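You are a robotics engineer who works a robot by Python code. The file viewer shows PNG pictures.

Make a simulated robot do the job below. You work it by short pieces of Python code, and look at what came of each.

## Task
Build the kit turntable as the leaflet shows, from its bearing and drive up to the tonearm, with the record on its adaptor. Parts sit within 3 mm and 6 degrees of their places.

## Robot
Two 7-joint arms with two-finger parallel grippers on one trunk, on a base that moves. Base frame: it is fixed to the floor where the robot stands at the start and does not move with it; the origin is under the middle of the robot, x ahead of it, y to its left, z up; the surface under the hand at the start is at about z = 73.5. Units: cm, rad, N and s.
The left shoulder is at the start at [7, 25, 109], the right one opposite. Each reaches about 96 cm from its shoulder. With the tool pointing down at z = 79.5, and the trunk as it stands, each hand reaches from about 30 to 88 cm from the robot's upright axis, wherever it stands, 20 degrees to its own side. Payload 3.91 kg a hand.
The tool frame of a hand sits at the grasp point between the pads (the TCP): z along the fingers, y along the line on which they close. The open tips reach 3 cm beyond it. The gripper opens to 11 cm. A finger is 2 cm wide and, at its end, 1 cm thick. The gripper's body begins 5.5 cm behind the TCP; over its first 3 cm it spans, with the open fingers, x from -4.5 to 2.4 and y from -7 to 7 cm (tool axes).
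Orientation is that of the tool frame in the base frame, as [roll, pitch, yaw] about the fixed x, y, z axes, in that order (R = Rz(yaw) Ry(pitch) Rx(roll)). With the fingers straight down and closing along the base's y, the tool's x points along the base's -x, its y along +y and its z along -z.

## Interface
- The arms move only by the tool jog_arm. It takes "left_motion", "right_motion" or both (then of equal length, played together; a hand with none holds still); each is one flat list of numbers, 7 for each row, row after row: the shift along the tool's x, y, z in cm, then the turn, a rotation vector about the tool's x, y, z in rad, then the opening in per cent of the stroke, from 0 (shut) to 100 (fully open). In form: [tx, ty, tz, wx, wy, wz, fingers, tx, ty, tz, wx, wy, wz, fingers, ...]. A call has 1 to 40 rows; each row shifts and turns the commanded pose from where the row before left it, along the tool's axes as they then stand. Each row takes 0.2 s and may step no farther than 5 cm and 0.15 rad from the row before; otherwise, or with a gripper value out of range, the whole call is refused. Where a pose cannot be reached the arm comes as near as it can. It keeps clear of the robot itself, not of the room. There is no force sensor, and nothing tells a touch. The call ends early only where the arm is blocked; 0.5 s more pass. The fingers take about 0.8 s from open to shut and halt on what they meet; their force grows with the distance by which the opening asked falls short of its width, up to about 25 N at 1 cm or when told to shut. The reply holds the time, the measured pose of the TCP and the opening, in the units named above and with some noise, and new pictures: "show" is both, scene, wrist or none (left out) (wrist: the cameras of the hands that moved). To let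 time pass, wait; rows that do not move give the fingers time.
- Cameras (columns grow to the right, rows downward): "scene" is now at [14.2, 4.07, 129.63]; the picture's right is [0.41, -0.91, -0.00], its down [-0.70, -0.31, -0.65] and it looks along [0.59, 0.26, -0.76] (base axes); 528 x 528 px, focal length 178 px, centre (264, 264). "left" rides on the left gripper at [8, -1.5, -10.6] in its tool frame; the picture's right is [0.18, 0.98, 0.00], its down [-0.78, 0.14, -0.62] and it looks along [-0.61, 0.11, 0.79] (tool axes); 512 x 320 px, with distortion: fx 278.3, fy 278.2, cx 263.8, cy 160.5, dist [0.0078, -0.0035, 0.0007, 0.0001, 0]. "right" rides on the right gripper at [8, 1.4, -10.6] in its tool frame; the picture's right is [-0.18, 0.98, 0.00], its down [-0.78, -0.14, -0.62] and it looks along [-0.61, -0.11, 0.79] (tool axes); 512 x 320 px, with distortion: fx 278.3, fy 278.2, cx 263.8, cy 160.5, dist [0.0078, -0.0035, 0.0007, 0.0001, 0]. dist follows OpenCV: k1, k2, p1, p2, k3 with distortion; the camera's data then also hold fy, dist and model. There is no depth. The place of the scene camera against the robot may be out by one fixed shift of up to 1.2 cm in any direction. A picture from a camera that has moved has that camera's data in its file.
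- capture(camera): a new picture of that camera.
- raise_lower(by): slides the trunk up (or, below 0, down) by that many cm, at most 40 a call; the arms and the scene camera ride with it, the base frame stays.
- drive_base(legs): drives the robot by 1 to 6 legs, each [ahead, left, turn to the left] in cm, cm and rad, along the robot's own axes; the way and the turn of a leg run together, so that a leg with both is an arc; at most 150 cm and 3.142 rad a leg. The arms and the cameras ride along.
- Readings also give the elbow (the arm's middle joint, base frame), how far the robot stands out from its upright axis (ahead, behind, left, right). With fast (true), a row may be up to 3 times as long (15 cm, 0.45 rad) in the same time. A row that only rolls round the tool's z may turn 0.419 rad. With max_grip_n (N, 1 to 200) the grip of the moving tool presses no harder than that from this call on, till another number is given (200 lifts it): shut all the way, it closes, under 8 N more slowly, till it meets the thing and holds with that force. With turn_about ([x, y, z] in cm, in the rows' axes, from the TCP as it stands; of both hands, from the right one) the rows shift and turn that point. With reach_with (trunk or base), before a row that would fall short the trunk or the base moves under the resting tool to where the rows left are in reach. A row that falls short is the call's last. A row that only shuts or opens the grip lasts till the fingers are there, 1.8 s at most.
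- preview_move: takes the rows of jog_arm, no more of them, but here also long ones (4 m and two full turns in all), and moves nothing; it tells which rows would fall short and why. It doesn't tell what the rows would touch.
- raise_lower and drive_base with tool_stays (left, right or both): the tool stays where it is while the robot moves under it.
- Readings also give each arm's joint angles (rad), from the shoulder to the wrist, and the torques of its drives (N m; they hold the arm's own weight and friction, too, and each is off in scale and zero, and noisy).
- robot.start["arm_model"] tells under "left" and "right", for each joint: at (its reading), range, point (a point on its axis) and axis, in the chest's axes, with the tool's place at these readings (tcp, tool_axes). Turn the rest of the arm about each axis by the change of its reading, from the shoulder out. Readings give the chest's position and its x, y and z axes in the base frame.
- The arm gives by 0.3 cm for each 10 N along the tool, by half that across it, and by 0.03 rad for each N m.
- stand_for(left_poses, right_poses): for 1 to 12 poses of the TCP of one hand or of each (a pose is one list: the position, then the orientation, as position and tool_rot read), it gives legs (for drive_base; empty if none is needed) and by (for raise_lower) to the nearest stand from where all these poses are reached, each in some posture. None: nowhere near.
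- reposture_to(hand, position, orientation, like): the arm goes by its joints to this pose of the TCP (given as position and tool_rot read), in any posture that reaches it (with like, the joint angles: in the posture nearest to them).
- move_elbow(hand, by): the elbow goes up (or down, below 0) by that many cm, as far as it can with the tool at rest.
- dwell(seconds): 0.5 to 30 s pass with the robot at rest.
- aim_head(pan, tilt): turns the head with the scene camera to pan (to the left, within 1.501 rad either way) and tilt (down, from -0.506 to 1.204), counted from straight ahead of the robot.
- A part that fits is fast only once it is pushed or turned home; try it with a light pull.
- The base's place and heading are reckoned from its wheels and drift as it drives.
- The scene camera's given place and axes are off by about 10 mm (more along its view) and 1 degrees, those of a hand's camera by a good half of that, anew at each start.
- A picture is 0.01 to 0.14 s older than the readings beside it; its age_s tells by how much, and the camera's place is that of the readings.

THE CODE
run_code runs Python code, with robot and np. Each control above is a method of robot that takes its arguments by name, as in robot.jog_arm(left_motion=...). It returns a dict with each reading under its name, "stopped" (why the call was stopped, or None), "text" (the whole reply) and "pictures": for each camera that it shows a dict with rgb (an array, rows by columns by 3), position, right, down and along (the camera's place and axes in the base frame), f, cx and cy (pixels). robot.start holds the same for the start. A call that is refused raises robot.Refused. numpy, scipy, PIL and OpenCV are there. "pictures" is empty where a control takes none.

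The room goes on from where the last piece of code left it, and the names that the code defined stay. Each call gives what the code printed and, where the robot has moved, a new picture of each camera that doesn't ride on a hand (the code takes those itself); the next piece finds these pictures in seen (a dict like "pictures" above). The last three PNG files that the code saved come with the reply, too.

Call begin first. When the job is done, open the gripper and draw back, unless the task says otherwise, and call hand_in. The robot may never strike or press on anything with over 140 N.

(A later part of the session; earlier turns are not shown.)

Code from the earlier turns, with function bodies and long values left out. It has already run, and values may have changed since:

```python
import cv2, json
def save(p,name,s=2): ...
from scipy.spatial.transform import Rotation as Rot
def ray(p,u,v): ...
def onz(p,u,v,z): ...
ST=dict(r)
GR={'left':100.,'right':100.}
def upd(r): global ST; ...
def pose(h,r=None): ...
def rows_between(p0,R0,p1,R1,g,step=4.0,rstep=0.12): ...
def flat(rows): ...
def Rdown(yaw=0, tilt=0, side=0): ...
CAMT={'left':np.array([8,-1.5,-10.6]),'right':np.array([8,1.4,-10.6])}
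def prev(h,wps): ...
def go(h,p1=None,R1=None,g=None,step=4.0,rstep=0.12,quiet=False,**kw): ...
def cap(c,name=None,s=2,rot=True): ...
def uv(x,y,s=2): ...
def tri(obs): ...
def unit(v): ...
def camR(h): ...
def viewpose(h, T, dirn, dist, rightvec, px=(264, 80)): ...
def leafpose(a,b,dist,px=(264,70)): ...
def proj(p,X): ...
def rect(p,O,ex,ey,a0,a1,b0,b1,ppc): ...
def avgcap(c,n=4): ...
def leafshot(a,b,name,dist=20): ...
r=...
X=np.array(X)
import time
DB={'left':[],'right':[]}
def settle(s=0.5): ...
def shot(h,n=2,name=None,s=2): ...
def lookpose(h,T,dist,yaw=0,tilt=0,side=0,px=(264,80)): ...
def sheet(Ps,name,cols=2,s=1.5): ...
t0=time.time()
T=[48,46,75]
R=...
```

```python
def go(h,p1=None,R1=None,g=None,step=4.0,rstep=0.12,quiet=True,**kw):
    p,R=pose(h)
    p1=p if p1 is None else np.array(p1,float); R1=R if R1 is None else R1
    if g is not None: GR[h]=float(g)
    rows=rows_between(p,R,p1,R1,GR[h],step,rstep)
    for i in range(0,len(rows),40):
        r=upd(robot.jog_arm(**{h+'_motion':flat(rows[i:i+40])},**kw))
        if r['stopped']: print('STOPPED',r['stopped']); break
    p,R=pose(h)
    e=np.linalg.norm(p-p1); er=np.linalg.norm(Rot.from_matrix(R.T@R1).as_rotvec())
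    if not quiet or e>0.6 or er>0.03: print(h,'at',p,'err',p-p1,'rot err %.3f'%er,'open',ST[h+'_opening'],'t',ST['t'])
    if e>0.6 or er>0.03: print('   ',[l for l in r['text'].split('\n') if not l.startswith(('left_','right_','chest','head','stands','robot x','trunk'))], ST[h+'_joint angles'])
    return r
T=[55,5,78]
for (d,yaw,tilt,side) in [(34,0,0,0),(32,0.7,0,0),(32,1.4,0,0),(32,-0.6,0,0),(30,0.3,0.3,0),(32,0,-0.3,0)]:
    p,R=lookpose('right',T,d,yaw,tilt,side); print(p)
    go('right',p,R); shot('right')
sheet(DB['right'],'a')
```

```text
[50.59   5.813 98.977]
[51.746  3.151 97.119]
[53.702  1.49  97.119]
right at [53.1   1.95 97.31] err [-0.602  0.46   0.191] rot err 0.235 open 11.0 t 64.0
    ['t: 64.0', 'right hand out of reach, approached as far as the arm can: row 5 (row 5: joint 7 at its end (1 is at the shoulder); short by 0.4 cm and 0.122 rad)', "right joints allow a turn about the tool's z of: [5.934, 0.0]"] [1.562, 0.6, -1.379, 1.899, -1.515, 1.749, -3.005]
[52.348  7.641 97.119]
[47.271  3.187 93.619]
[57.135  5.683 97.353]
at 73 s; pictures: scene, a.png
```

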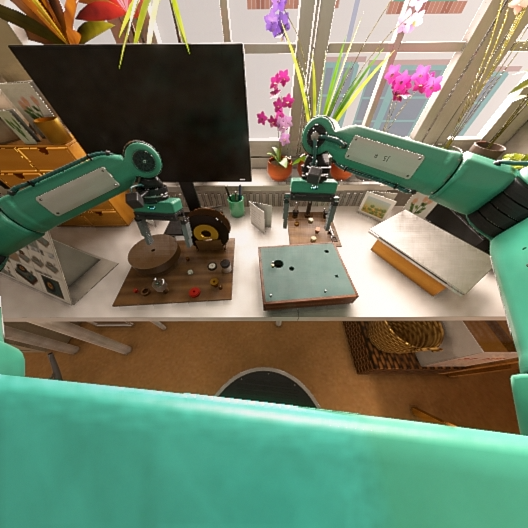

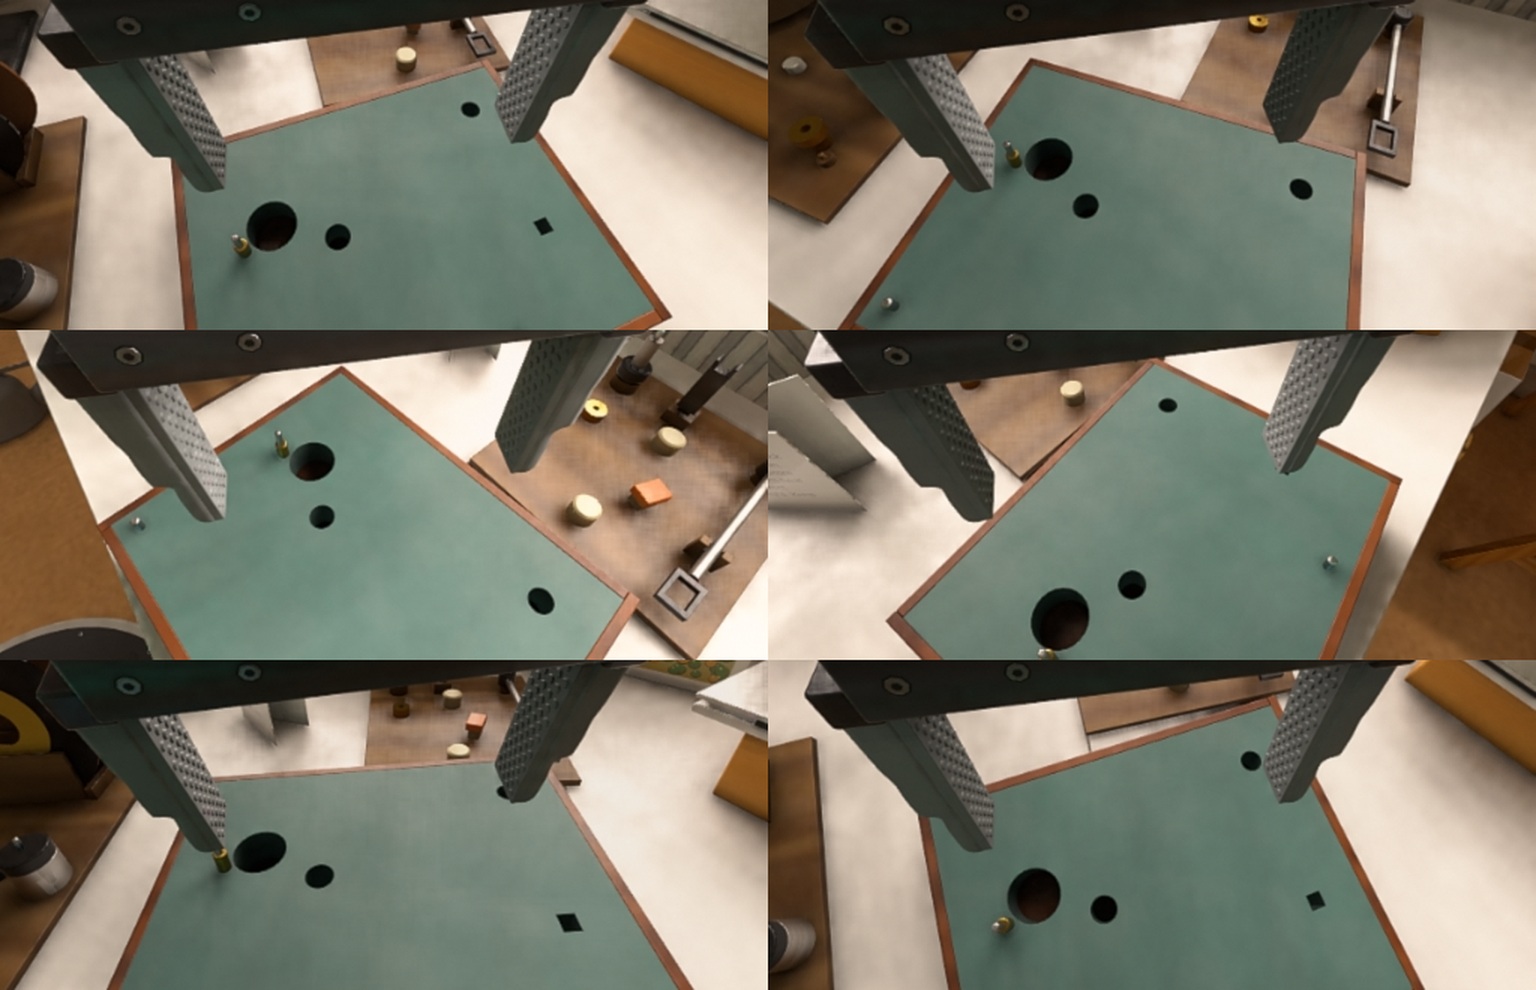

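```python
def suv(x,y,i,cols=2,s=1.5):
    x=(x+0.5)/s-0.5-512*(i%cols); y=(y+0.5)/s-0.5-220*(i//cols)+100
    return 511-x,319-y
D=DB['right']
for n,pts in dict(big=[(272,226),(1049,159),(312,461),(1060,619),(260,852),(1034,895)],small=[(338,237),(1085,206),(322,517),(1131,585),(319,876),(1104,909)],pil=[(470,109),(1301,189),(541,601),(1168,405),None,(1250,761)],sq=[(543,226),None,None,None,(569,923),(1315,901)]).items():
    print(n,tri([(D[i],*suv(*q,i)) for i,q in enumerate(pts) if q]))
T=[55,8,79]
for (d,yaw,tilt,side) in [(26,-1.3,0,0),(28,-2.2,0,0),(28,-3.0,0,0),(26,-1.5,0.0,0.35),(24,0,0,0.35),(24,0.2,0,-0.35)]:
    p,R=lookpose('right',T,d,yaw,tilt,side); print(p)
    go('right',p,R); shot('right')
sheet(DB['right'][6:],'a')
```

```text
big (array([54.277, 12.496, 79.649]), array([0.156, 0.084, 0.032, 0.098, 0.034, 0.174]))
small (array([52.616,  7.963, 79.687]), array([0.18 , 0.112, 0.038, 0.052, 0.044, 0.156]))
pil (array([61.329, -4.711, 79.856]), array([0.209, 0.129, 0.053, 0.121, 0.239]))
sq (array([50.8  , -6.594, 79.584]), array([0.19 , 0.067, 0.151]))
[54.883  9.514 92.547]
[56.648  9.546 94.404]
[57.257  7.895 94.404]
[50.535  9.177 91.826]
[54.24   4.144 90.036]
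[53.429 11.927 89.925]
at 90 s; pictures: scene, a.png
```

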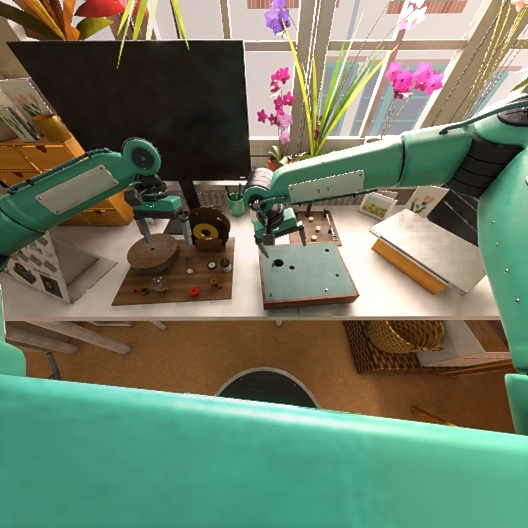

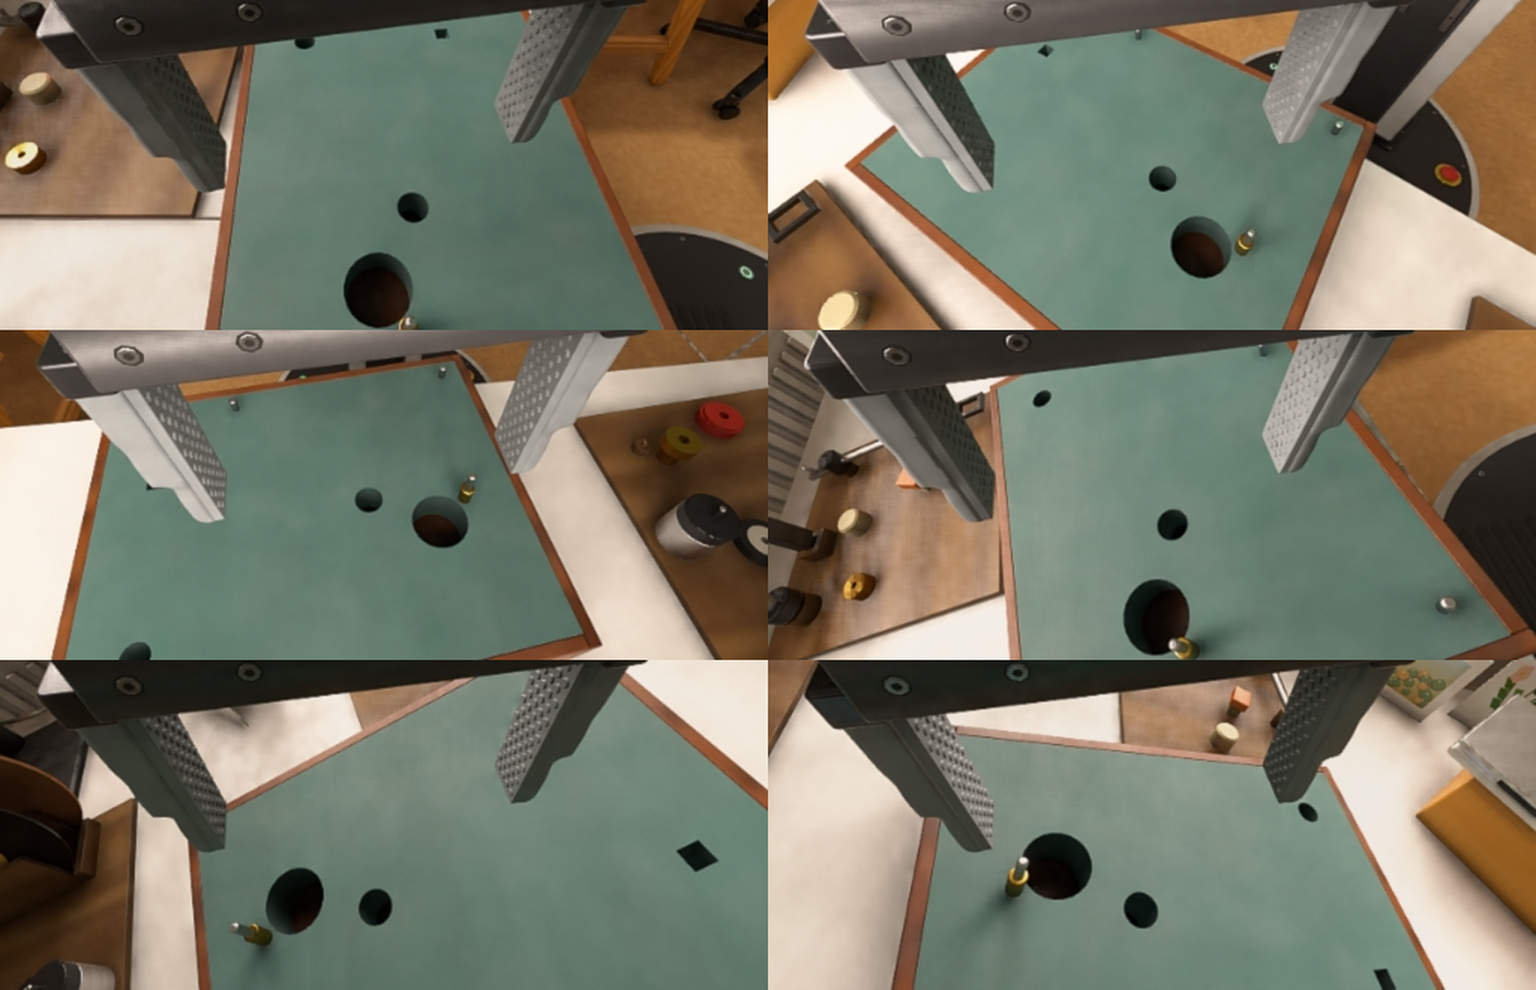

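```python
go('right',[50,-5,102],Rdown(0,0)); go('right',[48,-28,104],Rdown(0,0))
print(ST['right_elbow'])
go('left',[50,40,100],Rdown(0,0))
T=[55,8,79.5]
for (d,yaw,tilt,side) in [(32,0,0,0),(28,-0.8,0,0),(28,-1.6,0,0),(26,-0.8,0,0.35),(24,0,0,-0.35),(26,0,-0.3,0),(26,0.8,0,0),(28,1.6,0,0),(26,0.3,0.25,0),(24,0,0,0.3)]:
    p,R=lookpose('left',T,d,yaw,tilt,side); print(p)
    go('left',p,R); shot('left')
sheet(DB['left'][6:],'a')
```

```text
[18.57, -49.38, 115.25]
[51.328  7.374 98.619]
[53.2    9.336 94.904]
[54.704 10.223 94.904]
[50.481  5.679 92.148]
[54.246 11.919 90.513]
[57.586  7.773 92.88 ]
[54.13   6.777 93.047]
[55.425  5.798 94.904]
[50.492  6.367 92.259]
[54.246  4.455 90.639]
at 121 s; pictures: scene, a.png
```

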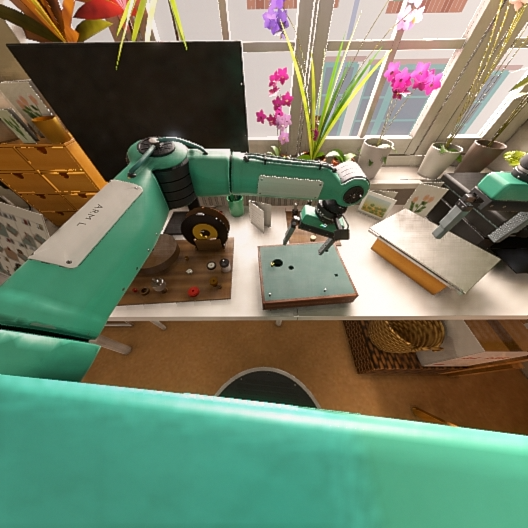

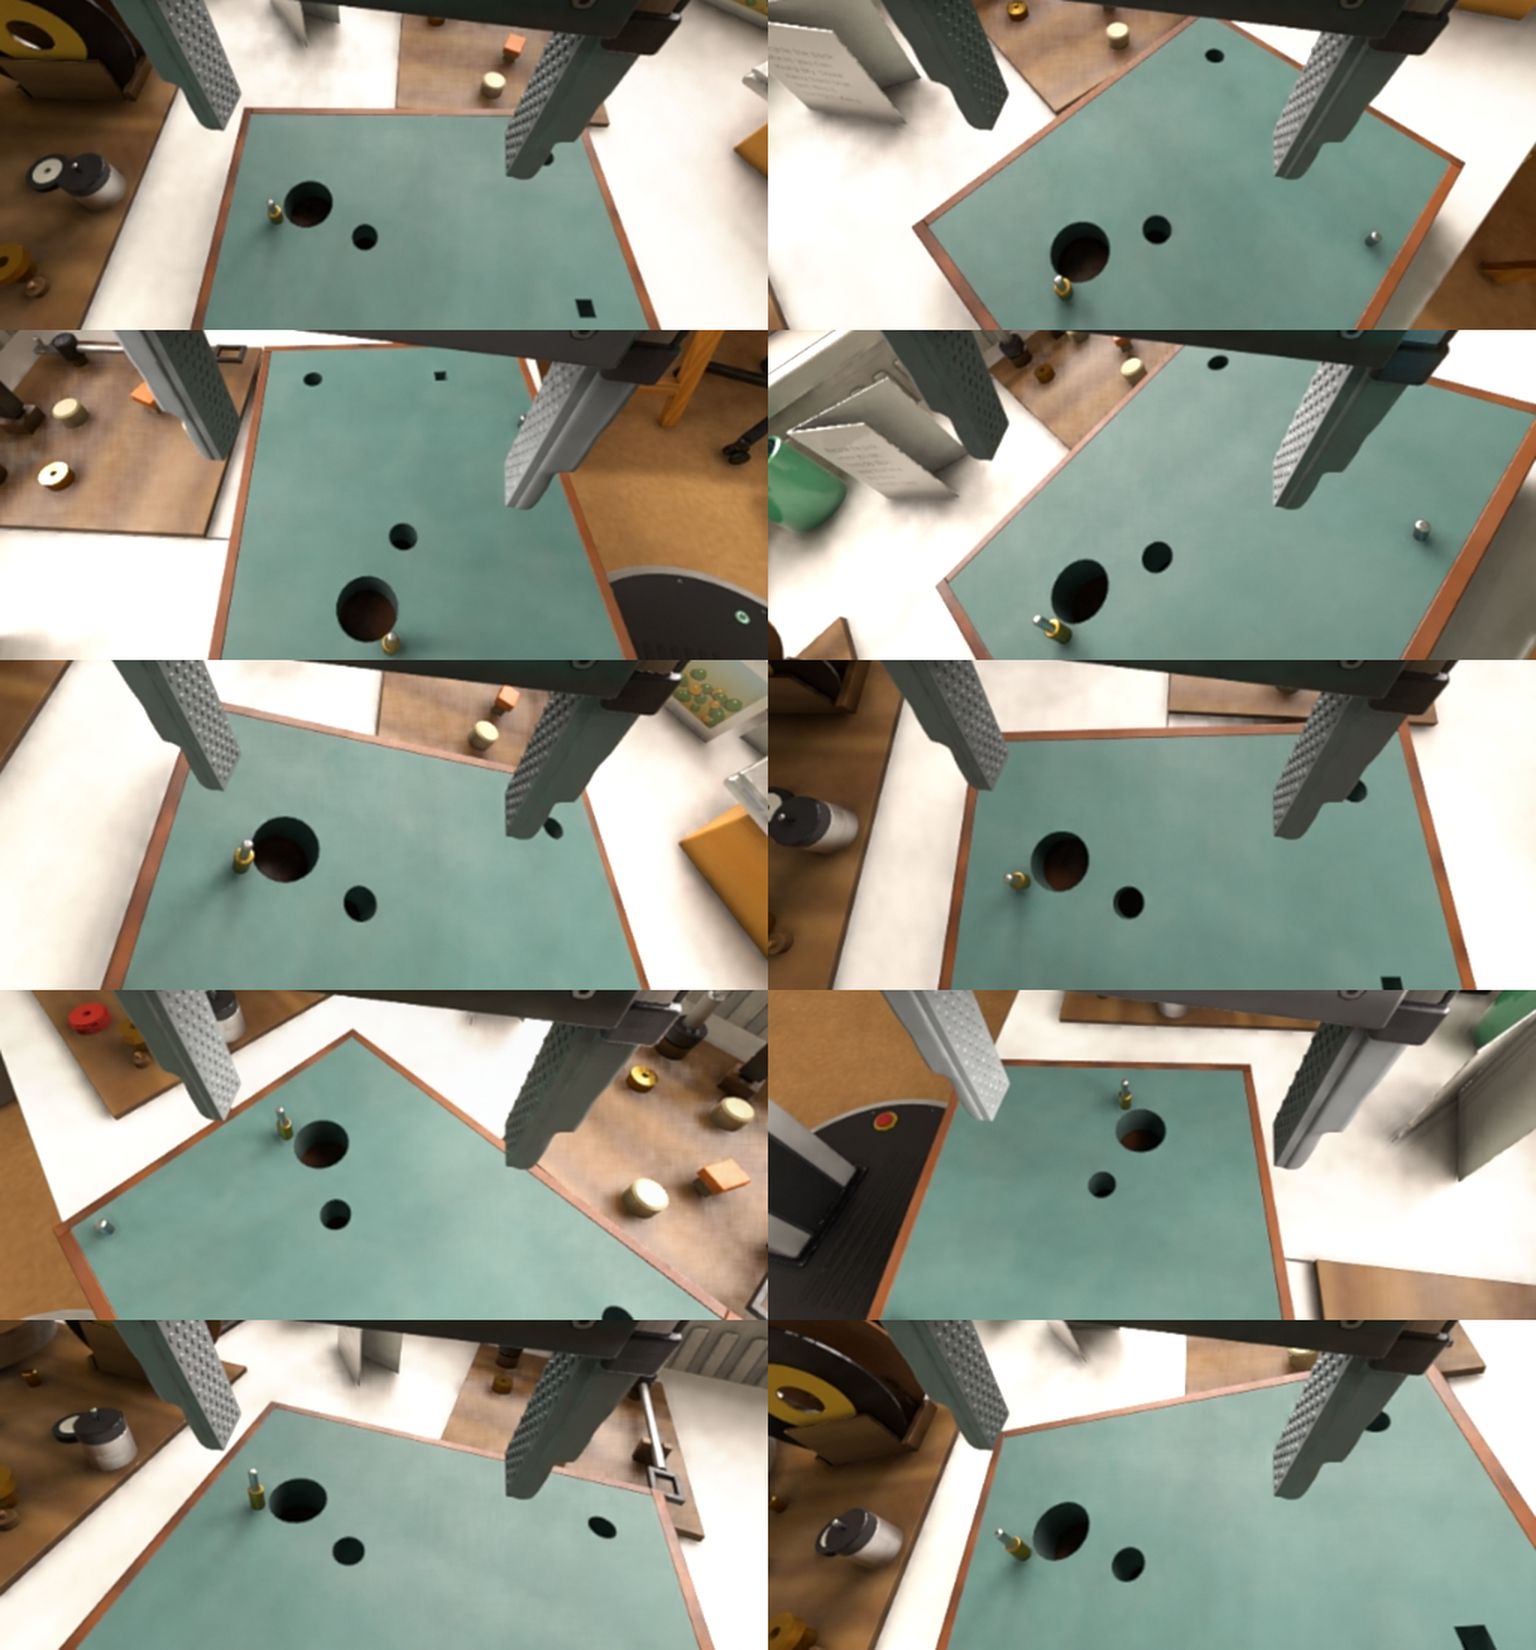

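```python
from scipy.optimize import least_squares
from scipy.ndimage import map_coordinates, gaussian_filter
CAL={'left':np.zeros(9),'right':np.zeros(9)}
def cam(P,c=None,dp=None):
    c=CAL[P['h']] if c is None else c
    Rn=np.c_[P['right'],P['down'],P['along']]
    U,_,Vt=np.linalg.svd(Rn); Rn=U@Vt
    R=Rn@Rot.from_rotvec(c[3:6]).as_matrix(); C=P['position']+Rn@c[:3]
    if dp is not None:
        Q=Rot.from_rotvec(dp[3:6]).as_matrix(); R=Q@R; C=P['tp']+Q@(C-P['tp'])+dp[:3]
    return dict(rgb=P['rgb'],position=C,right=R[:,0],down=R[:,1],along=R[:,2],f=P['f']*(1+c[6]),fy=P['fy']*(1+c[6]),cx=P['cx']+c[7],cy=P['cy']+c[8],dist=P['dist'],h=P['h'])
# masks of the open gripper (rotated 2x picture coords)
def polymask(pts):
    m=np.zeros((320,512),np.uint8); cv2.fillPoly(m,[np.array([uv(*q) for q in pts]).round().astype(np.int32)],1); return m
ML=polymask([(20,0),(55,60),(90,135),(130,185),(210,315),(235,325),(268,372),(305,382),(330,325),(275,192),(725,248),(668,380),(668,443),(715,445),(748,398),(775,396),(850,282),(885,280),(950,170),(930,110),(975,0)])
MR=polymask([(30,0),(50,120),(45,200),(100,230),(205,410),(228,415),(255,458),(305,460),(308,400),(255,262),(690,212),(652,340),(678,398),(712,392),(745,340),(770,330),(845,210),(905,175),(915,80),(945,0)])
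MASK={'left':ML,'right':MR}
def edgepts(c,X,Tn,w=3.0,pol=0,chan=None,mask=None,minmag=4,sig=0.6):
    # X: 3D points, Tn: tangents. returns idx, edge pixel, normal, magnitude
    U=proj(c,X); V=proj(c,X+Tn*0.01)-U; V/=np.linalg.norm(V,axis=1)[:,None]; N=np.c_[V[:,1],-V[:,0]]
    ok=(U[:,0]>w+1)&(U[:,0]<510-w)&(U[:,1]>w+1)&(U[:,1]<318-w)&((X-c['position'])@c['along']>1)
    if mask is not None:
        ui=np.clip(U.round().astype(int),0,[511,319]); ok&=mask[ui[:,1],ui[:,0]]==0
    s=np.arange(-w,w+0.01,0.25)
    im=c['rgb'].astype(float)
    chs=[im@np.array(chan,float)] if chan is not None else [im[...,k] for k in range(3)]
    Q=U[:,None]+s[None,:,None]*N[:,None]
    G=[]
    for ch in chs:
        ch=gaussian_filter(ch,sig)
        a=map_coordinates(ch,[Q[...,1]+0.5*N[:,None,1],Q[...,0]+0.5*N[:,None,0]],order=3,mode='nearest')
        b=map_coordinates(ch,[Q[...,1]-0.5*N[:,None,1],Q[...,0]-0.5*N[:,None,0]],order=3,mode='nearest')
        G.append(a-b)
    G=np.sqrt(np.mean(np.array(G)**2,0)) if pol==0 else pol*np.mean(G,0)
    k=G.argmax(1); ok&=(k>0)&(k<len(s)-1); k=np.clip(k,1,len(s)-2); i=np.arange(len(X))
    a,b,d=G[i,k-1],G[i,k],G[i,k+1]; off=0.5*(a-d)/(a-2*b+d-1e-9)
    ok&=b>minmag
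    E=U+(s[k]+0.25*off)[:,None]*N
    return np.where(ok)[0],E[ok],N[ok],b[ok]
def circ(x,n=40,a=None):
    a=np.arange(n)*2*np.pi/n if a is None else a
    return np.c_[x[0]+x[3]*np.cos(a),x[1]+x[3]*np.sin(a),x[2]+0*a],np.c_[-np.sin(a),np.cos(a),0*a]
def blob(c,X,r):
    U=proj(c,X)[0]; d=np.linalg.norm(X-c['position']); rp=r*278/d
    if not(rp+3<U[0]<508-rp and rp+3<U[1]<316-rp): return None
    g=c['rgb'][...,1].astype(float); w=int(rp*1.6+8)
    x0,y0=max(0,int(U[0])-w),max(0,int(U[1])-w); sub=g[y0:int(U[1])+w,x0:int(U[0])+w]
    th=np.percentile(sub,75)*0.72
    n,lab,st,ce=cv2.connectedComponentsWithStats((sub<th).astype(np.uint8))
    best=None
    for i in range(1,n):
        e=np.linalg.norm(ce[i]+[x0,y0]-U)
        if 0.45<st[i,4]/(np.pi*rp*rp)<1.6 and e<10 and (best is None or e<best[0]): best=(e,ce[i]+[x0,y0])
    return None if best is None else best[1]
H0=np.array([[54.28,12.5,79.65,1.95],[52.62,7.96,79.65,1.0],[61.33,-4.71,79.65,0.8]])
VP=DB['right'][:12]+DB['left'][6:16]
obs=[]
for i,P in enumerate(VP):
    for j in range(3):
        b=blob(cam(P),H0[j,:3],H0[j,3])
        if b is not None and MASK[P['h']][int(b[1]),int(b[0])]==0: obs.append((i,j,b))
print(len(obs))
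def res(x):
    cs={'left':np.r_[x[:6],0,0,0],'right':np.r_[x[6:12],0,0,0]}; H=x[12:].reshape(3,3)
    C=[cam(P,cs[P['h']]) for P in VP]
    return np.r_[np.concatenate([proj(C[i],H[j])[0]-b for i,j,b in obs]),x[:3]/0.5*.3,x[6:9]/0.5*.3,x[3:6]/0.01*.3,x[9:12]/0.01*.3]
o=least_squares(res,np.r_[np.zeros(12),H0[:,:3].ravel()],loss='soft_l1',f_scale=0.7)
print(o.x[:6],o.x[6:12]); print(o.x[12:].reshape(3,3))
for (i,j,b),e in zip(obs,o.fun[:2*len(obs)].reshape(-1,2)): print(i,j,e.round(1),end=' | ')
```

```text
53
[-0.254 -0.295 -1.555 -0.006 -0.007  0.02 ] [-0.081  0.641 -1.29   0.011 -0.005  0.013]
[[54.262 12.932 79.532]
 [52.513  8.061 79.608]
 [61.552 -5.395 79.523]]
0 0 [-2.1  2. ] | 0 1 [ 0.9 -1.5] | 0 2 [ 0.4 -1.1] | 1 0 [-4.1  1. ] | 1 1 [0.2 0.3] | 1 2 [0.1 0.4] | 2 0 [-3.2 -1. ] | 2 1 [ 0.5 -0.2] | 2 2 [ 0.2 -0.7] | 3 0 [ 1.4 -0. ] | 3 1 [1.2 0.2] | 3 2 [1.  0.2] | 4 0 [ 0.7 -1.1] | 4 1 [-0.2 -0.7] | 5 0 [-0.6 -0.2] | 5 1 [-1.4  0.4] | 5 2 [-1.   0.4] | 6 0 [-0.5 -2.3] | 6 1 [ 0.  -0.7] | 7 0 [-0.3  0.3] | 7 1 [0.9 0.6] | 8 0 [-1.8 -0.1] | 8 1 [-0.6 -0.9] | 9 0 [7.  2.4] | 9 1 [2.2 0. ] | 9 2 [1.6 0.4] | 10 0 [0.1 0. ] | 10 1 [-0.7  0.6] | 11 1 [-0.3  0.2] | 11 2 [-0.1  0. ] | 12 0 [-2.6  2.7] | 12 1 [0.8 0.7] | 13 0 [0.1 0.5] | 13 1 [-0.3  1.5] | 13 2 [-0.1  0.2] | 14 0 [-0.8 -1.6] | 14 1 [-0.3 -0.3] | 14 2 [-0.2 -1.2] | 15 0 [-3.3  5.7] | 15 1 [-1.2 -0.4] | 15 2 [-1.1 -0.1] | 16 1 [-0.2  0.5] | 17 0 [ 1.3 -1.6] | 17 1 [ 0.1 -1.3] | 18 0 [2.  1.1] | 18 1 [1.  0.8] | 19 0 [-1.  -2.3] | 19 1 [1.1 0.2] | 20 0 [ 1.4 -0.4] | 20 1 [ 0.6 -0.1] | 20 2 [0.4 0.1] | 21 0 [ 0.4 -0.7] | 21 1 [-0.4 -0. ] |
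at 121 s; pictures: none, as the robot has not moved
```

```python
CAL['left'][:6]=o.x[:6]; CAL['right'][:6]=o.x[6:12]
def topview(c,x0,x1,y0,y1,z,ppc=30):
    # picture: up=+x, left=+y
    return rect(c,[0,0,z],[0,-1,0],[-1,0,0],-y1,-y0,-x1,-x0,ppc)
ims=[topview(cam(VP[i]),38,70,-14,22,79.6,14) for i in [0,1,2,3,7,8,12,14,19]]
save(np.vstack([np.hstack(ims[i:i+3]) for i in (0,3,6)]),'a.png',1); print(ims[0].shape)
```

```text
(448, 504, 3)
at 121 s; pictures: a.png
```

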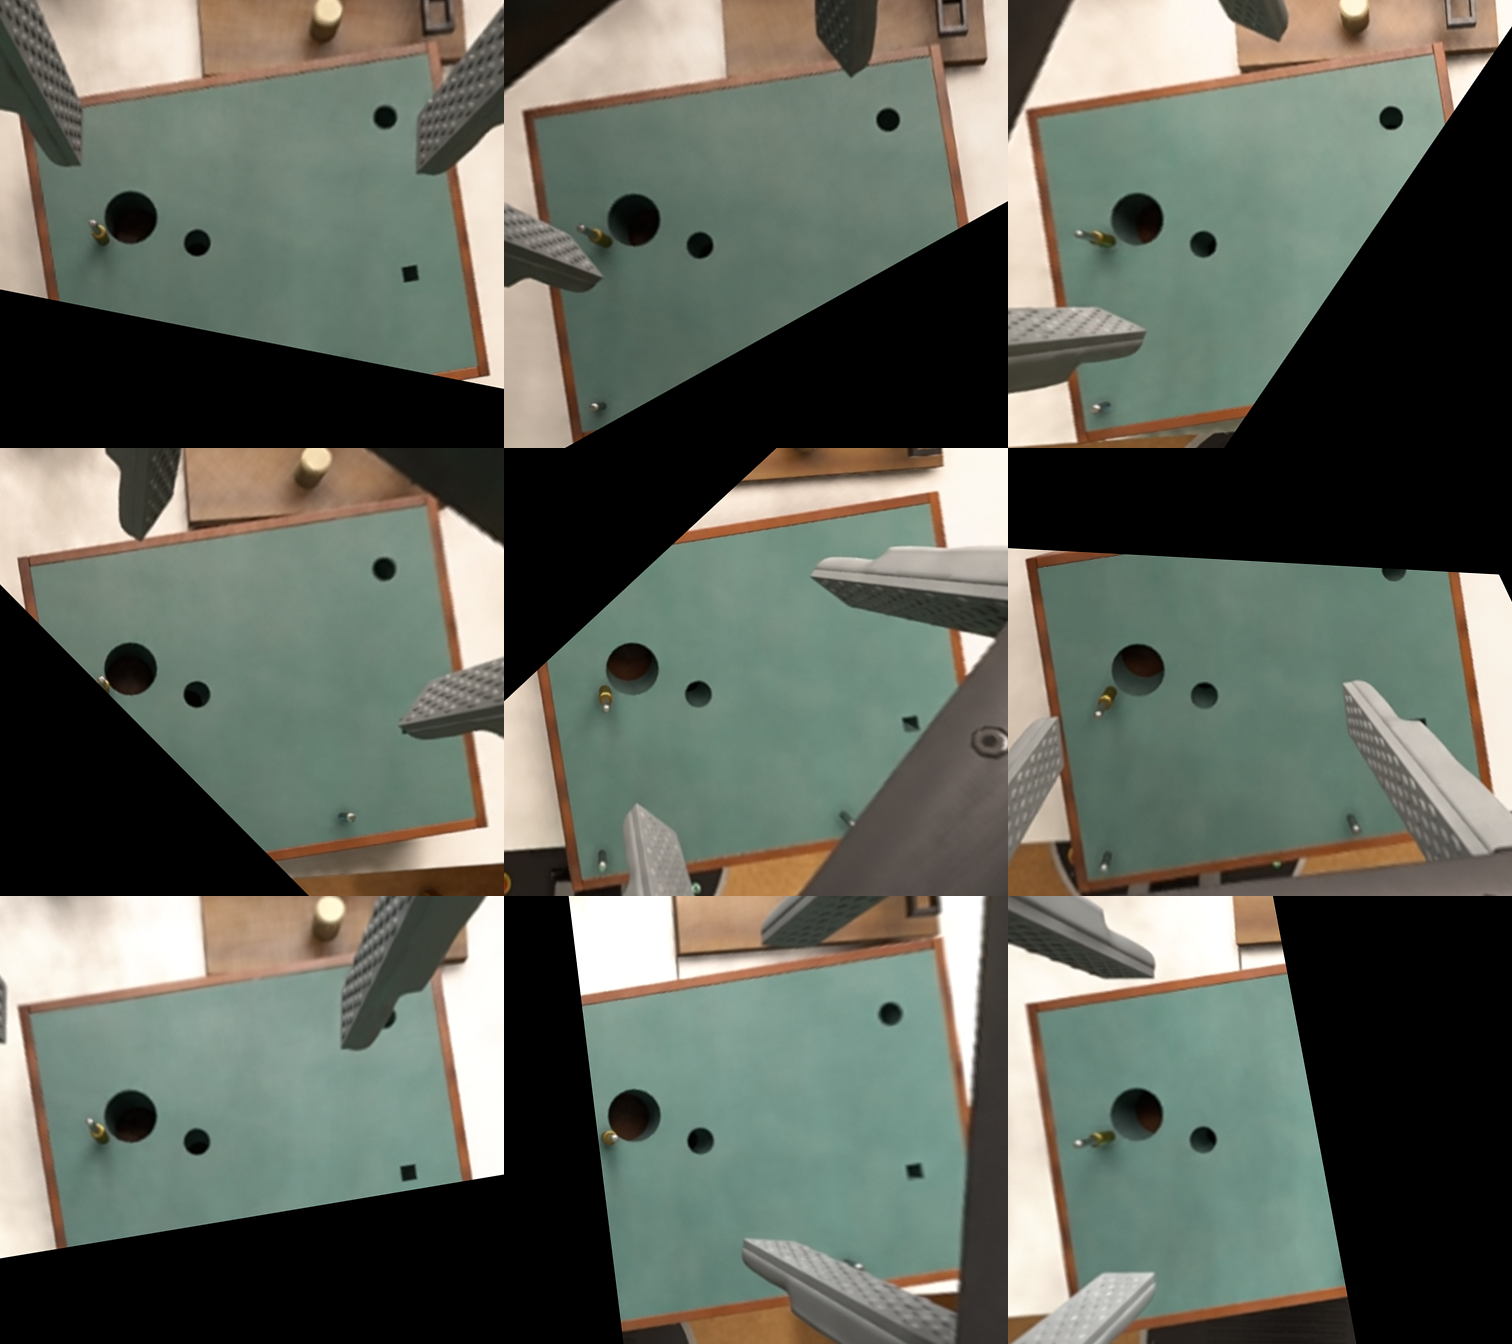

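```python
# plinth params: centre x,y,z, yaw, half a (x), half b (y), then holes (x,y,r)*3
PLX=np.r_[52.55,3.95,79.6,0.15,11.3,14.4, 54.3,12.7,1.88, 52.5,8.0,0.95, 61.5,-5.4,0.85]
def plmodel(x):
    c,s=np.cos(x[3]),np.sin(x[3]); ex=np.array([c,s,0]); ey=np.array([-s,c,0]); O=x[:3]
    t=np.linspace(-0.95,0.95,30)[:,None]; out=[]
    out.append((O+ex*x[4]+ey*x[5]*t,np.tile(ey,(30,1))))
    out.append((O-ex*x[4]+ey*x[5]*t,np.tile(-ey,(30,1))))
    out.append((O+ey*x[5]+ex*x[4]*t,np.tile(-ex,(30,1))))
    out.append((O-ey*x[5]+ex*x[4]*t,np.tile(ex,(30,1))))
    for j in range(3): out.append(circ([x[6+3*j],x[7+3*j],x[2],x[8+3*j]],24))
    return out
def pledges(c,x,w,mask):
    E=[]
    for j,(X,Tn) in enumerate(plmodel(x)):
        if j<4: e=edgepts(c,X,Tn,w,0,[-1,1,0],mask,minmag=6)
        else: e=edgepts(c,X,Tn,min(w,3),0,[0,1,0],mask,minmag=6)
        E.append(e)
    return E
def plres(c,M,E): return np.concatenate([np.sum((proj(c,M[j][0][e[0]])-e[1])*e[2],1) for j,e in enumerate(E) if len(e[0])])
DP=np.zeros((len(VP),6))
def calib(w,free=False,intr=False):
    global PLX,DP
    EE=[pledges(cam(P,None,DP[i]),PLX,w,MASK[P['h']]) for i,P in enumerate(VP)]
    def res(x):
        cs={'left':x[:9],'right':x[9:18]}; M=plmodel(x[18:33]); dp=x[33:].reshape(-1,6) if free else np.zeros((len(VP),6))
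        r=[plres(cam(P,cs[P['h']],dp[i]),M,EE[i]) for i,P in enumerate(VP)]
        sg=np.r_[[0.6]*3,[0.012]*3,(0.01,2,2) if intr else (1e-5,1e-3,1e-3)]
        pr=np.r_[x[:9]/sg,x[9:18]/sg,(dp/np.r_[[0.05]*3,[0.002]*3]).ravel()]*0.5
        return np.r_[np.concatenate(r),pr]
    o=least_squares(res,np.r_[CAL['left'],CAL['right'],PLX,DP.ravel() if free else []],loss='soft_l1',f_scale=0.4,x_scale='jac',max_nfev=25)
    CAL['left']=o.x[:9].copy();CAL['right']=o.x[9:18].copy();PLX=o.x[18:33].copy()
    if free: DP=o.x[33:].reshape(-1,6)
    M=plmodel(PLX)
    print('L',CAL['left']*[1,1,1,1e3,1e3,1e3,1e3,1,1]);print('R',CAL['right']*[1,1,1,1e3,1e3,1e3,1e3,1,1]);print(PLX)
    print([round(float(np.median(np.abs(plres(cam(P,None,DP[i]),M,EE[i])))),2) for i,P in enumerate(VP)])
calib(4);calib(3);calib(2.5)
```

```text
L [-0.281 -0.338 -1.504 -6.857 -1.466  5.342 -0.     0.    -0.   ]
R [-0.113  0.518 -1.34   6.623  1.314 -1.039 -0.    -0.     0.   ]
[52.713  3.967 79.646  0.173 11.353 14.388 54.232 12.792  1.863 52.499  8.036  0.936 61.703 -5.267  0.818]
[0.9, 0.39, 0.1, 0.89, 0.31, 1.03, 0.36, 0.43, 0.85, 1.35, 0.39, 0.31, 0.72, 0.5, 0.54, 0.87, 0.22, 0.78, 0.63, 0.61, 0.27, 0.53]
L [-0.303 -0.355 -1.519 -7.61  -0.583  4.809 -0.     0.    -0.   ]
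R [-0.122  0.513 -1.343  6.344  1.873 -1.96  -0.    -0.     0.   ]
[52.721  3.966 79.657  0.174 11.346 14.386 54.224 12.791  1.866 52.496  8.033  0.937 61.711 -5.259  0.818]
[0.96, 0.37, 0.08, 0.89, 0.29, 1.1, 0.33, 0.46, 0.86, 1.4, 0.42, 0.3, 0.71, 0.48, 0.53, 0.91, 0.22, 0.83, 0.66, 0.61, 0.29, 0.51]
L [-0.299 -0.355 -1.523 -7.662 -0.808  5.109 -0.     0.    -0.   ]
R [-0.123  0.525 -1.346  6.67   1.82  -1.738 -0.    -0.     0.   ]
[52.72   3.967 79.657  0.174 11.347 14.389 54.227 12.792  1.865 52.496  8.033  0.938 61.708 -5.264  0.819]
[0.95, 0.37, 0.09, 0.89, 0.28, 1.09, 0.31, 0.45, 0.86, 1.4, 0.42, 0.29, 0.71, 0.47, 0.53, 0.9, 0.22, 0.79, 0.65, 0.59, 0.28, 0.5]
at 121 s; pictures: none, as the robot has not moved
```

```python
t0=time.time()
calib(2.5,False,True)
calib(2.5,True,True)
print((DP*[10,10,10,1e3,1e3,1e3]).round(1)); print(time.time()-t0)
```

```text
L [-0.27  -0.313 -1.548 -1.789 -3.59   6.889 -4.534 -0.371 -1.888]
R [ -0.111   0.582  -1.136  11.422  -3.52    0.104 -14.075  -1.283  -1.353]
[52.699  3.944 79.696  0.171 11.414 14.478 54.234 12.831  1.876 52.48   8.048  0.943 61.714 -5.367  0.827]
[0.81, 0.43, 0.12, 0.77, 0.23, 0.99, 0.38, 0.51, 0.89, 1.3, 0.36, 0.22, 0.73, 0.54, 0.54, 0.85, 0.24, 0.83, 0.62, 0.58, 0.27, 0.4]
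L [-0.267 -0.279 -1.183  1.543 -1.531  0.417 -2.465 -0.41  -1.076]
R [-0.162  0.373 -1.108  5.408  3.265 -4.355  0.137 -0.274 -0.375]
[52.732  3.978 79.633  0.178 11.262 14.273 54.207 12.743  1.85  52.504  8.016  0.929 61.705 -5.142  0.814]
[0.06, 0.06, 0.05, 0.06, 0.07, 0.06, 0.1, 0.06, 0.08, 0.07, 0.07, 0.08, 0.08, 0.07, 0.07, 0.06, 0.05, 0.07, 0.07, 0.07, 0.06, 0.06]
[[-1.1  0.7 -0.4  1.4  1.5  0.3]
 [ 0.5  0.2  0.1  0.2 -1.   0.6]
 [ 0.  -0.1  0.1 -0.5  0.6 -0.6]
 [ 0.7  0.7  0.   0.4 -1.2  0.9]
 [ 0.4 -0.1 -0.8  0.1  0.5 -0.4]
 [ 0.1 -1.5 -0.4 -0.6 -0.3 -0.1]
 [-0.3  1.   0.8  0.6  0.5  0.1]
 [ 0.2 -0.5  0.3 -1.6  0.2 -1.2]
 [ 1.1  0.6 -0.3  2.   0.1  0.7]
 [ 1.2 -0.3  0.7 -0.3 -0.7  0.4]
 [ 0.3 -0.7 -0.3 -0.6 -0.5  0.4]
 [-0.1  0.   0.6 -0.3 -0.  -1.6]
 [ 0.1  0.6  0.8  0.4 -2.1  0.2]
 [ 0.6 -1.3 -0.2 -1.2 -0.5 -0.2]
 [-0.7  0.3  0.   0.   0.  -0.1]
 [-1.5 -0.9  0.1  0.   0.6 -1. ]
 [ 0.  -0.1  0.2  0.1  0.1 -1.6]
 [-1.2 -0.3 -0.5 -0.3  1.  -0.3]
 [-0.4  1.2  0.  -0.9  0.6  0.2]
 [-0.8 -0.1  0.7  0.3  0.8  1.3]
 [-0.2  0.3 -0.4  0.2  0.2  0.3]
 [-0.  -0.1 -1.  -0.5 -0.3  1.5]]
23.067023515701294
at 121 s; pictures: none, as the robot has not moved
```

```python
def loc(P,x=None,w=3,mask=None,dp0=None,extra=None,verbose=False,prior=(0.15,0.003)):
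    # correct the tool pose of picture P from the plinth's edges
    x=PLX if x is None else x
    dp=np.zeros(6) if dp0 is None else np.array(dp0,float); M=plmodel(x)
    mask=MASK[P['h']] if mask is None else mask
    for ww in (w,2.5,2):
        E=pledges(cam(P,None,dp),x,ww,mask)
        f=lambda d: np.r_[plres(cam(P,None,d),M,E),0.15*d/np.r_[[prior[0]]*3,[prior[1]]*3]]
        o=least_squares(f,dp,loss='cauchy',f_scale=0.25,x_scale=[1,1,1,.03,.03,.03]); dp=o.x
    P['dp']=dp; P['res']=np.median(np.abs(o.fun[:-6])); P['n']=[len(e[0]) for e in E]
    return dp
p,R=lookpose('left',[55,8,79.5],27,0,0,0); go('left',p,R)
def jog(h,rows,**kw):
    r=upd(robot.jog_arm(**{h+'_motion':flat(rows)},**kw))
    if r['stopped'] or 'short' in r['text']: print('!!',r['stopped'],[l for l in r['text'].split('\n') if 'short' in l])
    return r
cmd=np.zeros(3); P0=None
for d in [(0,0,0),(0,0,0),(0.1,0,0),(0.1,0,0),(-0.1,0,0),(-0.1,0,0),(0,0.1,0),(0,0.1,0),(0,-0.2,0),(0,0,1),(0,0,1),(0,0,-2),(3,0,0),(-3,0,0),(0,3,0),(0,-3,0),(0,0,0)]:
    jog('left',[list(d)+[0,0,0,100]]); cmd+=np.array(d)*[-1,1,-1]
    r0=pose('left')[0]
    P=shot('left',1); dp=loc(P); 
    if P0 is None: P0=P
    vis=P['tp']+dp[:3]-(P0['tp']+P0['dp'][:3])
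    print(cmd,'read-cmd',((P['tp']-P0['tp']-cmd)*10).round(1),'(pre)',((r0-P0['tp']-cmd)*10).round(1),'vis-cmd',((vis-cmd)*10).round(1),(dp*[10,10,10,1e3,1e3,1e3]).round(1),round(P['res'],2),ST['chest position'][2])
```

```text
[0. 0. 0.] read-cmd [0. 0. 0.] (pre) [-0.2  0.   0. ] vis-cmd [0. 0. 0.] [-0.9 -0.3  0.9 -1.5 -0.3 -0.2] 0.06 109.12
[0. 0. 0.] read-cmd [-0.1 -0.1  0. ] (pre) [ 0.  -0.1  0. ] vis-cmd [-0.2 -0.1  0. ] [-0.9 -0.3  0.9 -1.2 -1.  -0.3] 0.05 109.12
[-0.1  0.   0. ] read-cmd [ 0.9 -0.1  0. ] (pre) [ 0.9 -0.1  0. ] vis-cmd [ 0.8 -0.1 -0. ] [-0.9 -0.3  0.9 -1.4 -1.1 -0.5] 0.05 109.12
[-0.2  0.   0. ] read-cmd [ 2.   0.1 -0.7] (pre) [ 1.9  0.1 -0.8] vis-cmd [ 3.5  0.6 -2.2] [ 0.6  0.3 -0.6 -1.7  0.1  1.3] 0.04 109.12
[-0.1  0.   0. ] read-cmd [ 0.8 -0.6 -0.7] (pre) [ 0.9 -0.5 -0.6] vis-cmd [ 1.3  0.2 -1.1] [-0.4  0.6  0.5 -0.9 -0.6  0.3] 0.05 109.12
[0. 0. 0.] read-cmd [ 1.7  0.2 -1.6] (pre) [ 1.6  0.2 -1.6] vis-cmd [ 3.4  0.6 -2.4] [ 0.9  0.1  0.1 -1.2 -0.7 -1.2] 0.05 109.12
[0.  0.1 0. ] read-cmd [ 0.   2.2 -1.7] (pre) [ 0.   2.2 -1.7] vis-cmd [ 0.3  2.3 -2.1] [-0.5 -0.2  0.5 -0.5 -1.9  0.8] 0.05 109.12
[0.  0.2 0. ] read-cmd [ 0.   1.1 -1.7] (pre) [ 0.   1.2 -1.7] vis-cmd [ 0.3  1.2 -2.1] [-0.6 -0.2  0.5 -0.6 -2.   0.6] 0.04 109.12
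[0. 0. 0.] read-cmd [ 0.5  0.2 -1.7] (pre) [ 0.5  0.2 -1.7] vis-cmd [ 1.7  0.5 -3. ] [ 0.4 -0.  -0.4  0.2 -0.7 -1.1] 0.05 109.12
[ 0.  0. -1.] read-cmd [ 0.1  0.4 -1.5] (pre) [ 0.3  0.4 -1.7] vis-cmd [ 1.9  1.1 -1.5] [ 0.9  0.5  0.9 -1.7 -0.5 -1.5] 0.05 109.12
[ 0.  0. -2.] read-cmd [ 2.2  0.4 -1.7] (pre) [ 2.3  0.3 -1.7] vis-cmd [ 2.   0.8 -1.9] [-1.1  0.1  0.7  0.2 -0.9  0.6] 0.05 109.12
[0. 0. 0.] read-cmd [ 1.3  0.4 -0.6] (pre) [ 1.2  0.6 -0.4] vis-cmd [ 1.5  1.5 -0.4] [-0.7  0.8  1.1  0.6 -1.2  1.3] 0.06 109.12
[-3.  0.  0.] read-cmd [2.6 0.5 0.1] (pre) [ 2.8  0.5 -0.1] vis-cmd [ 3.7 -0.  -0.8] [ 0.2 -0.8  0.  -0.3 -2.1  0.3] 0.06 108.8
[0. 0. 0.] read-cmd [ 0.2 -1.5 -0.1] (pre) [ 0.4 -1.6 -0.3] vis-cmd [ 1.4 -2.3 -1.1] [ 0.3 -1.  -0.1 -0.4 -1.1  0. ] 0.05 108.8
[0. 3. 0.] read-cmd [1.4 3.6 0.7] (pre) [1.4 3.6 0.7] vis-cmd [ 1.5  3.6 -0.4] [-0.8 -0.3 -0.2 -2.2  1.4  0.5] 0.06 108.8
[0. 0. 0.] read-cmd [0.1 1.1 1.3] (pre) [-0.1  0.7  0.9] vis-cmd [0.3 0.9 0.2] [-0.7 -0.4 -0.2 -0.8 -1.3 -0.3] 0.06 109.15
[0. 0. 0.] read-cmd [0.2 0.4 1.3] (pre) [0.2 0.4 1.3] vis-cmd [ 2.4 -0.   0.3] [ 1.3 -0.7 -0.1 -1.  -4.5 -0.9] 0.06 109.15
at 140 s; pictures: scene
```

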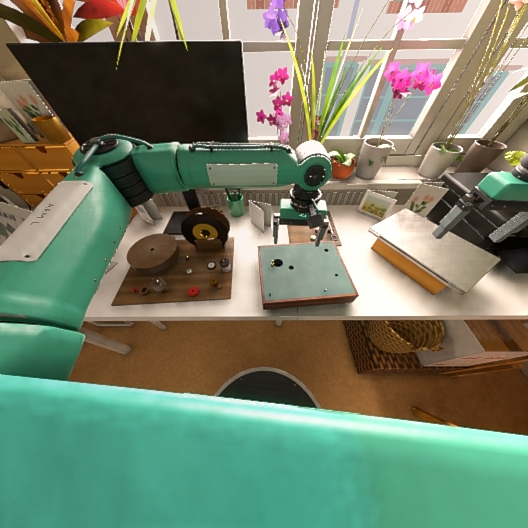

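```python
for h in ['left','right']:
    A=[]
    for P in DB[h]:
        Rn=np.c_[P['right'],P['down'],P['along']]
        A.append(np.r_[P['tR'].T@(P['position']-P['tp']),1e3*Rot.from_matrix(camR(h).T@P['tR'].T@Rn).as_rotvec()])
    A=np.array(A); print(h,A.mean(0),A.std(0))
    if h=='left': print(A[-17:])
cmds=np.cumsum(np.array([(0,0,0),(0,0,0),(0.1,0,0),(0.1,0,0),(-0.1,0,0),(-0.1,0,0),(0,0.1,0),(0,0.1,0),(0,-0.2,0),(0,0,1),(0,0,1),(0,0,-2),(3,0,0),(-3,0,0),(0,3,0),(0,-3,0),(0,0,0)])*[-1,1,-1],0)
Q=DB['left'][-17:]
def vtool(P):
    c=cam(P,None,P['dp']); Rc=np.c_[c['right'],c['down'],c['along']]
    Rt=Rc@Rot.from_rotvec(CAL['left'][3:6]).as_matrix().T@camR('left').T
    return c['position']-Rt@(CAMT['left']+camR('left')@CAL['left'][:3]),Rt
v0,R0_=vtool(Q[0])
for P,c in zip(Q,cmds):
    v,Rt=vtool(P)
    print(c,'read-cmd',((P['tp']-Q[0]['tp']-c)*10).round(1),'vis-cmd',((v-v0-c)*10).round(1),'vis-read',((v-P['tp'])*10).round(1),'rot vis',(1e3*Rot.from_matrix(Rt@R0_.T).as_rotvec()).round(1),'rot read',(1e3*Rot.from_matrix(P['tR']@Q[0]['tR'].T).as_rotvec()).round(1))
```

```text
left [  7.988  -1.424 -10.582  -1.8     0.05    0.316] [0.089 0.092 0.084 1.203 1.117 0.956]
[[  7.881  -1.411 -10.454  -2.138   0.48    0.003]
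 [  7.881  -1.411 -10.454  -2.251   0.361   0.17 ]
 [  7.881  -1.411 -10.454  -2.251   0.361   0.17 ]
 [  8.14   -1.4   -10.695  -2.035  -0.073   1.811]
 [  7.93   -1.45  -10.584  -1.686  -0.293   0.42 ]
 [  8.16   -1.39  -10.625  -1.898   0.83   -0.776]
 [  7.85   -1.561 -10.614  -0.411  -0.055   0.497]
 [  7.85   -1.551 -10.614  -0.486  -0.094   0.585]
 [  8.01   -1.38  -10.694  -1.613  -0.314  -1.298]
 [  8.03   -1.49  -10.525  -1.35    1.316  -0.239]
 [  7.96   -1.43  -10.564  -1.248  -0.638   0.057]
 [  7.94   -1.481 -10.494  -0.984  -1.995   0.239]
 [  8.15   -1.33  -10.625  -1.228   0.316  -0.063]
 [  8.02   -1.141 -10.675  -2.236   0.3     0.312]
 [  8.001  -1.441 -10.515  -4.445   0.965   1.17 ]
 [  7.881  -1.311 -10.474  -3.511   1.378   0.673]
 [  8.061  -1.281 -10.495  -0.478   1.869   0.48 ]]
right [  8.026   1.438 -10.516  -1.229   0.21   -0.   ] [0.092 0.109 0.116 1.467 0.686 1.669]
[-0.  0. -0.] read-cmd [0. 0. 0.] vis-cmd [0. 0. 0.] vis-read [ 0.5  0.7 -0.4] rot vis [0. 0. 0.] rot read [0. 0. 0.]
[-0.  0. -0.] read-cmd [-0.1 -0.1  0. ] vis-cmd [-0.1 -0.2  0. ] vis-read [ 0.5  0.7 -0.4] rot vis [ 0.3 -0.8 -0.3] rot read [0. 0. 0.]
[-0.1  0.  -0. ] read-cmd [ 0.9 -0.1  0. ] vis-cmd [ 0.9 -0.1 -0. ] vis-read [ 0.5  0.7 -0.4] rot vis [ 0.1 -0.9 -0.4] rot read [0. 0. 0.]
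[-0.2  0.  -0. ] read-cmd [ 2.   0.1 -0.7] vis-cmd [0.9 0.7 0.2] vis-read [-0.6  1.3  0.5] rot vis [ 0.5  0.6 -0.2] rot read [0. 0. 0.]
[-0.1  0.  -0. ] read-cmd [ 0.8 -0.6 -0.7] vis-cmd [ 0.8 -0.3  0.2] vis-read [0.5 1.1 0.5] rot vis [ 0.1  0.  -0.3] rot read [0. 0. 0.]
[ 0.  0. -0.] read-cmd [ 1.7  0.2 -1.6] vis-cmd [ 0.6  0.8 -0.8] vis-read [-0.6  1.4  0.5] rot vis [-0.  -0.3 -0.2] rot read [0. 0. 0.]
[ 0.   0.1 -0. ] read-cmd [ 0.   2.2 -1.7] vis-cmd [ 0.5  0.7 -0.6] vis-read [ 1.  -0.8  0.7] rot vis [0.5 0.1 0.3] rot read [0. 0. 0.]
[ 0.   0.2 -0. ] read-cmd [ 0.   1.1 -1.7] vis-cmd [ 0.4 -0.3 -0.7] vis-read [ 1.  -0.7  0.7] rot vis [ 0.5 -0.1  0. ] rot read [0. 0. 0.]
[ 0.  0. -0.] read-cmd [ 0.5  0.2 -1.7] vis-cmd [ 0.4  0.6 -0.6] vis-read [0.4 1.2 0.7] rot vis [ 0.1 -0.2 -0.4] rot read [0. 0. 0.]
[ 0.  0. -1.] read-cmd [ 0.1  0.4 -1.5] vis-cmd [ 0.3  0.4 -0.9] vis-read [0.7 0.8 0.2] rot vis [ 0.1  0.6 -0.6] rot read [0. 0. 0.]
[ 0.  0. -2.] read-cmd [ 2.2  0.4 -1.7] vis-cmd [ 1.1  0.5 -0.9] vis-read [-0.5  0.8  0.4] rot vis [0.7 0.1 0.1] rot read [0. 0. 0.]
[0. 0. 0.] read-cmd [ 1.3  0.4 -0.6] vis-cmd [ 0.9  0.5 -0.1] vis-read [0.1 0.8 0.1] rot vis [ 0.1 -0.1 -0.1] rot read [0. 0. 0.]
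[-3.  0.  0.] read-cmd [2.6 0.5 0.1] vis-cmd [0.9 0.7 0.8] vis-read [-1.2  0.9  0.4] rot vis [ 0.8 -0.9  0.5] rot read [0. 0. 0.]
[0. 0. 0.] read-cmd [ 0.2 -1.5 -0.1] vis-cmd [0.  0.4 1.1] vis-read [0.3 2.6 0.8] rot vis [ 0.1  0.1 -0.1] rot read [-1.  1. -0.]
[0. 3. 0.] read-cmd [1.4 3.6 0.7] vis-cmd [0.5 3.4 0.4] vis-read [-0.3  0.5 -0.7] rot vis [-0.3  0.7  0.1] rot read [-1.  1. -0.]
[0. 0. 0.] read-cmd [0.1 1.1 1.3] vis-cmd [0.4 2.1 0.5] vis-read [ 0.8  1.7 -1.2] rot vis [ 1.  -1.1 -0. ] rot read [-1.  1. -0.]
[0. 0. 0.] read-cmd [0.2 0.4 1.3] vis-cmd [0.4 1.4 0.6] vis-read [ 0.7  1.7 -1.1] rot vis [ 0.5 -1.3 -0.2] rot read [-1.  1. -0.]
at 140 s; pictures: none, as the robot has not moved
```

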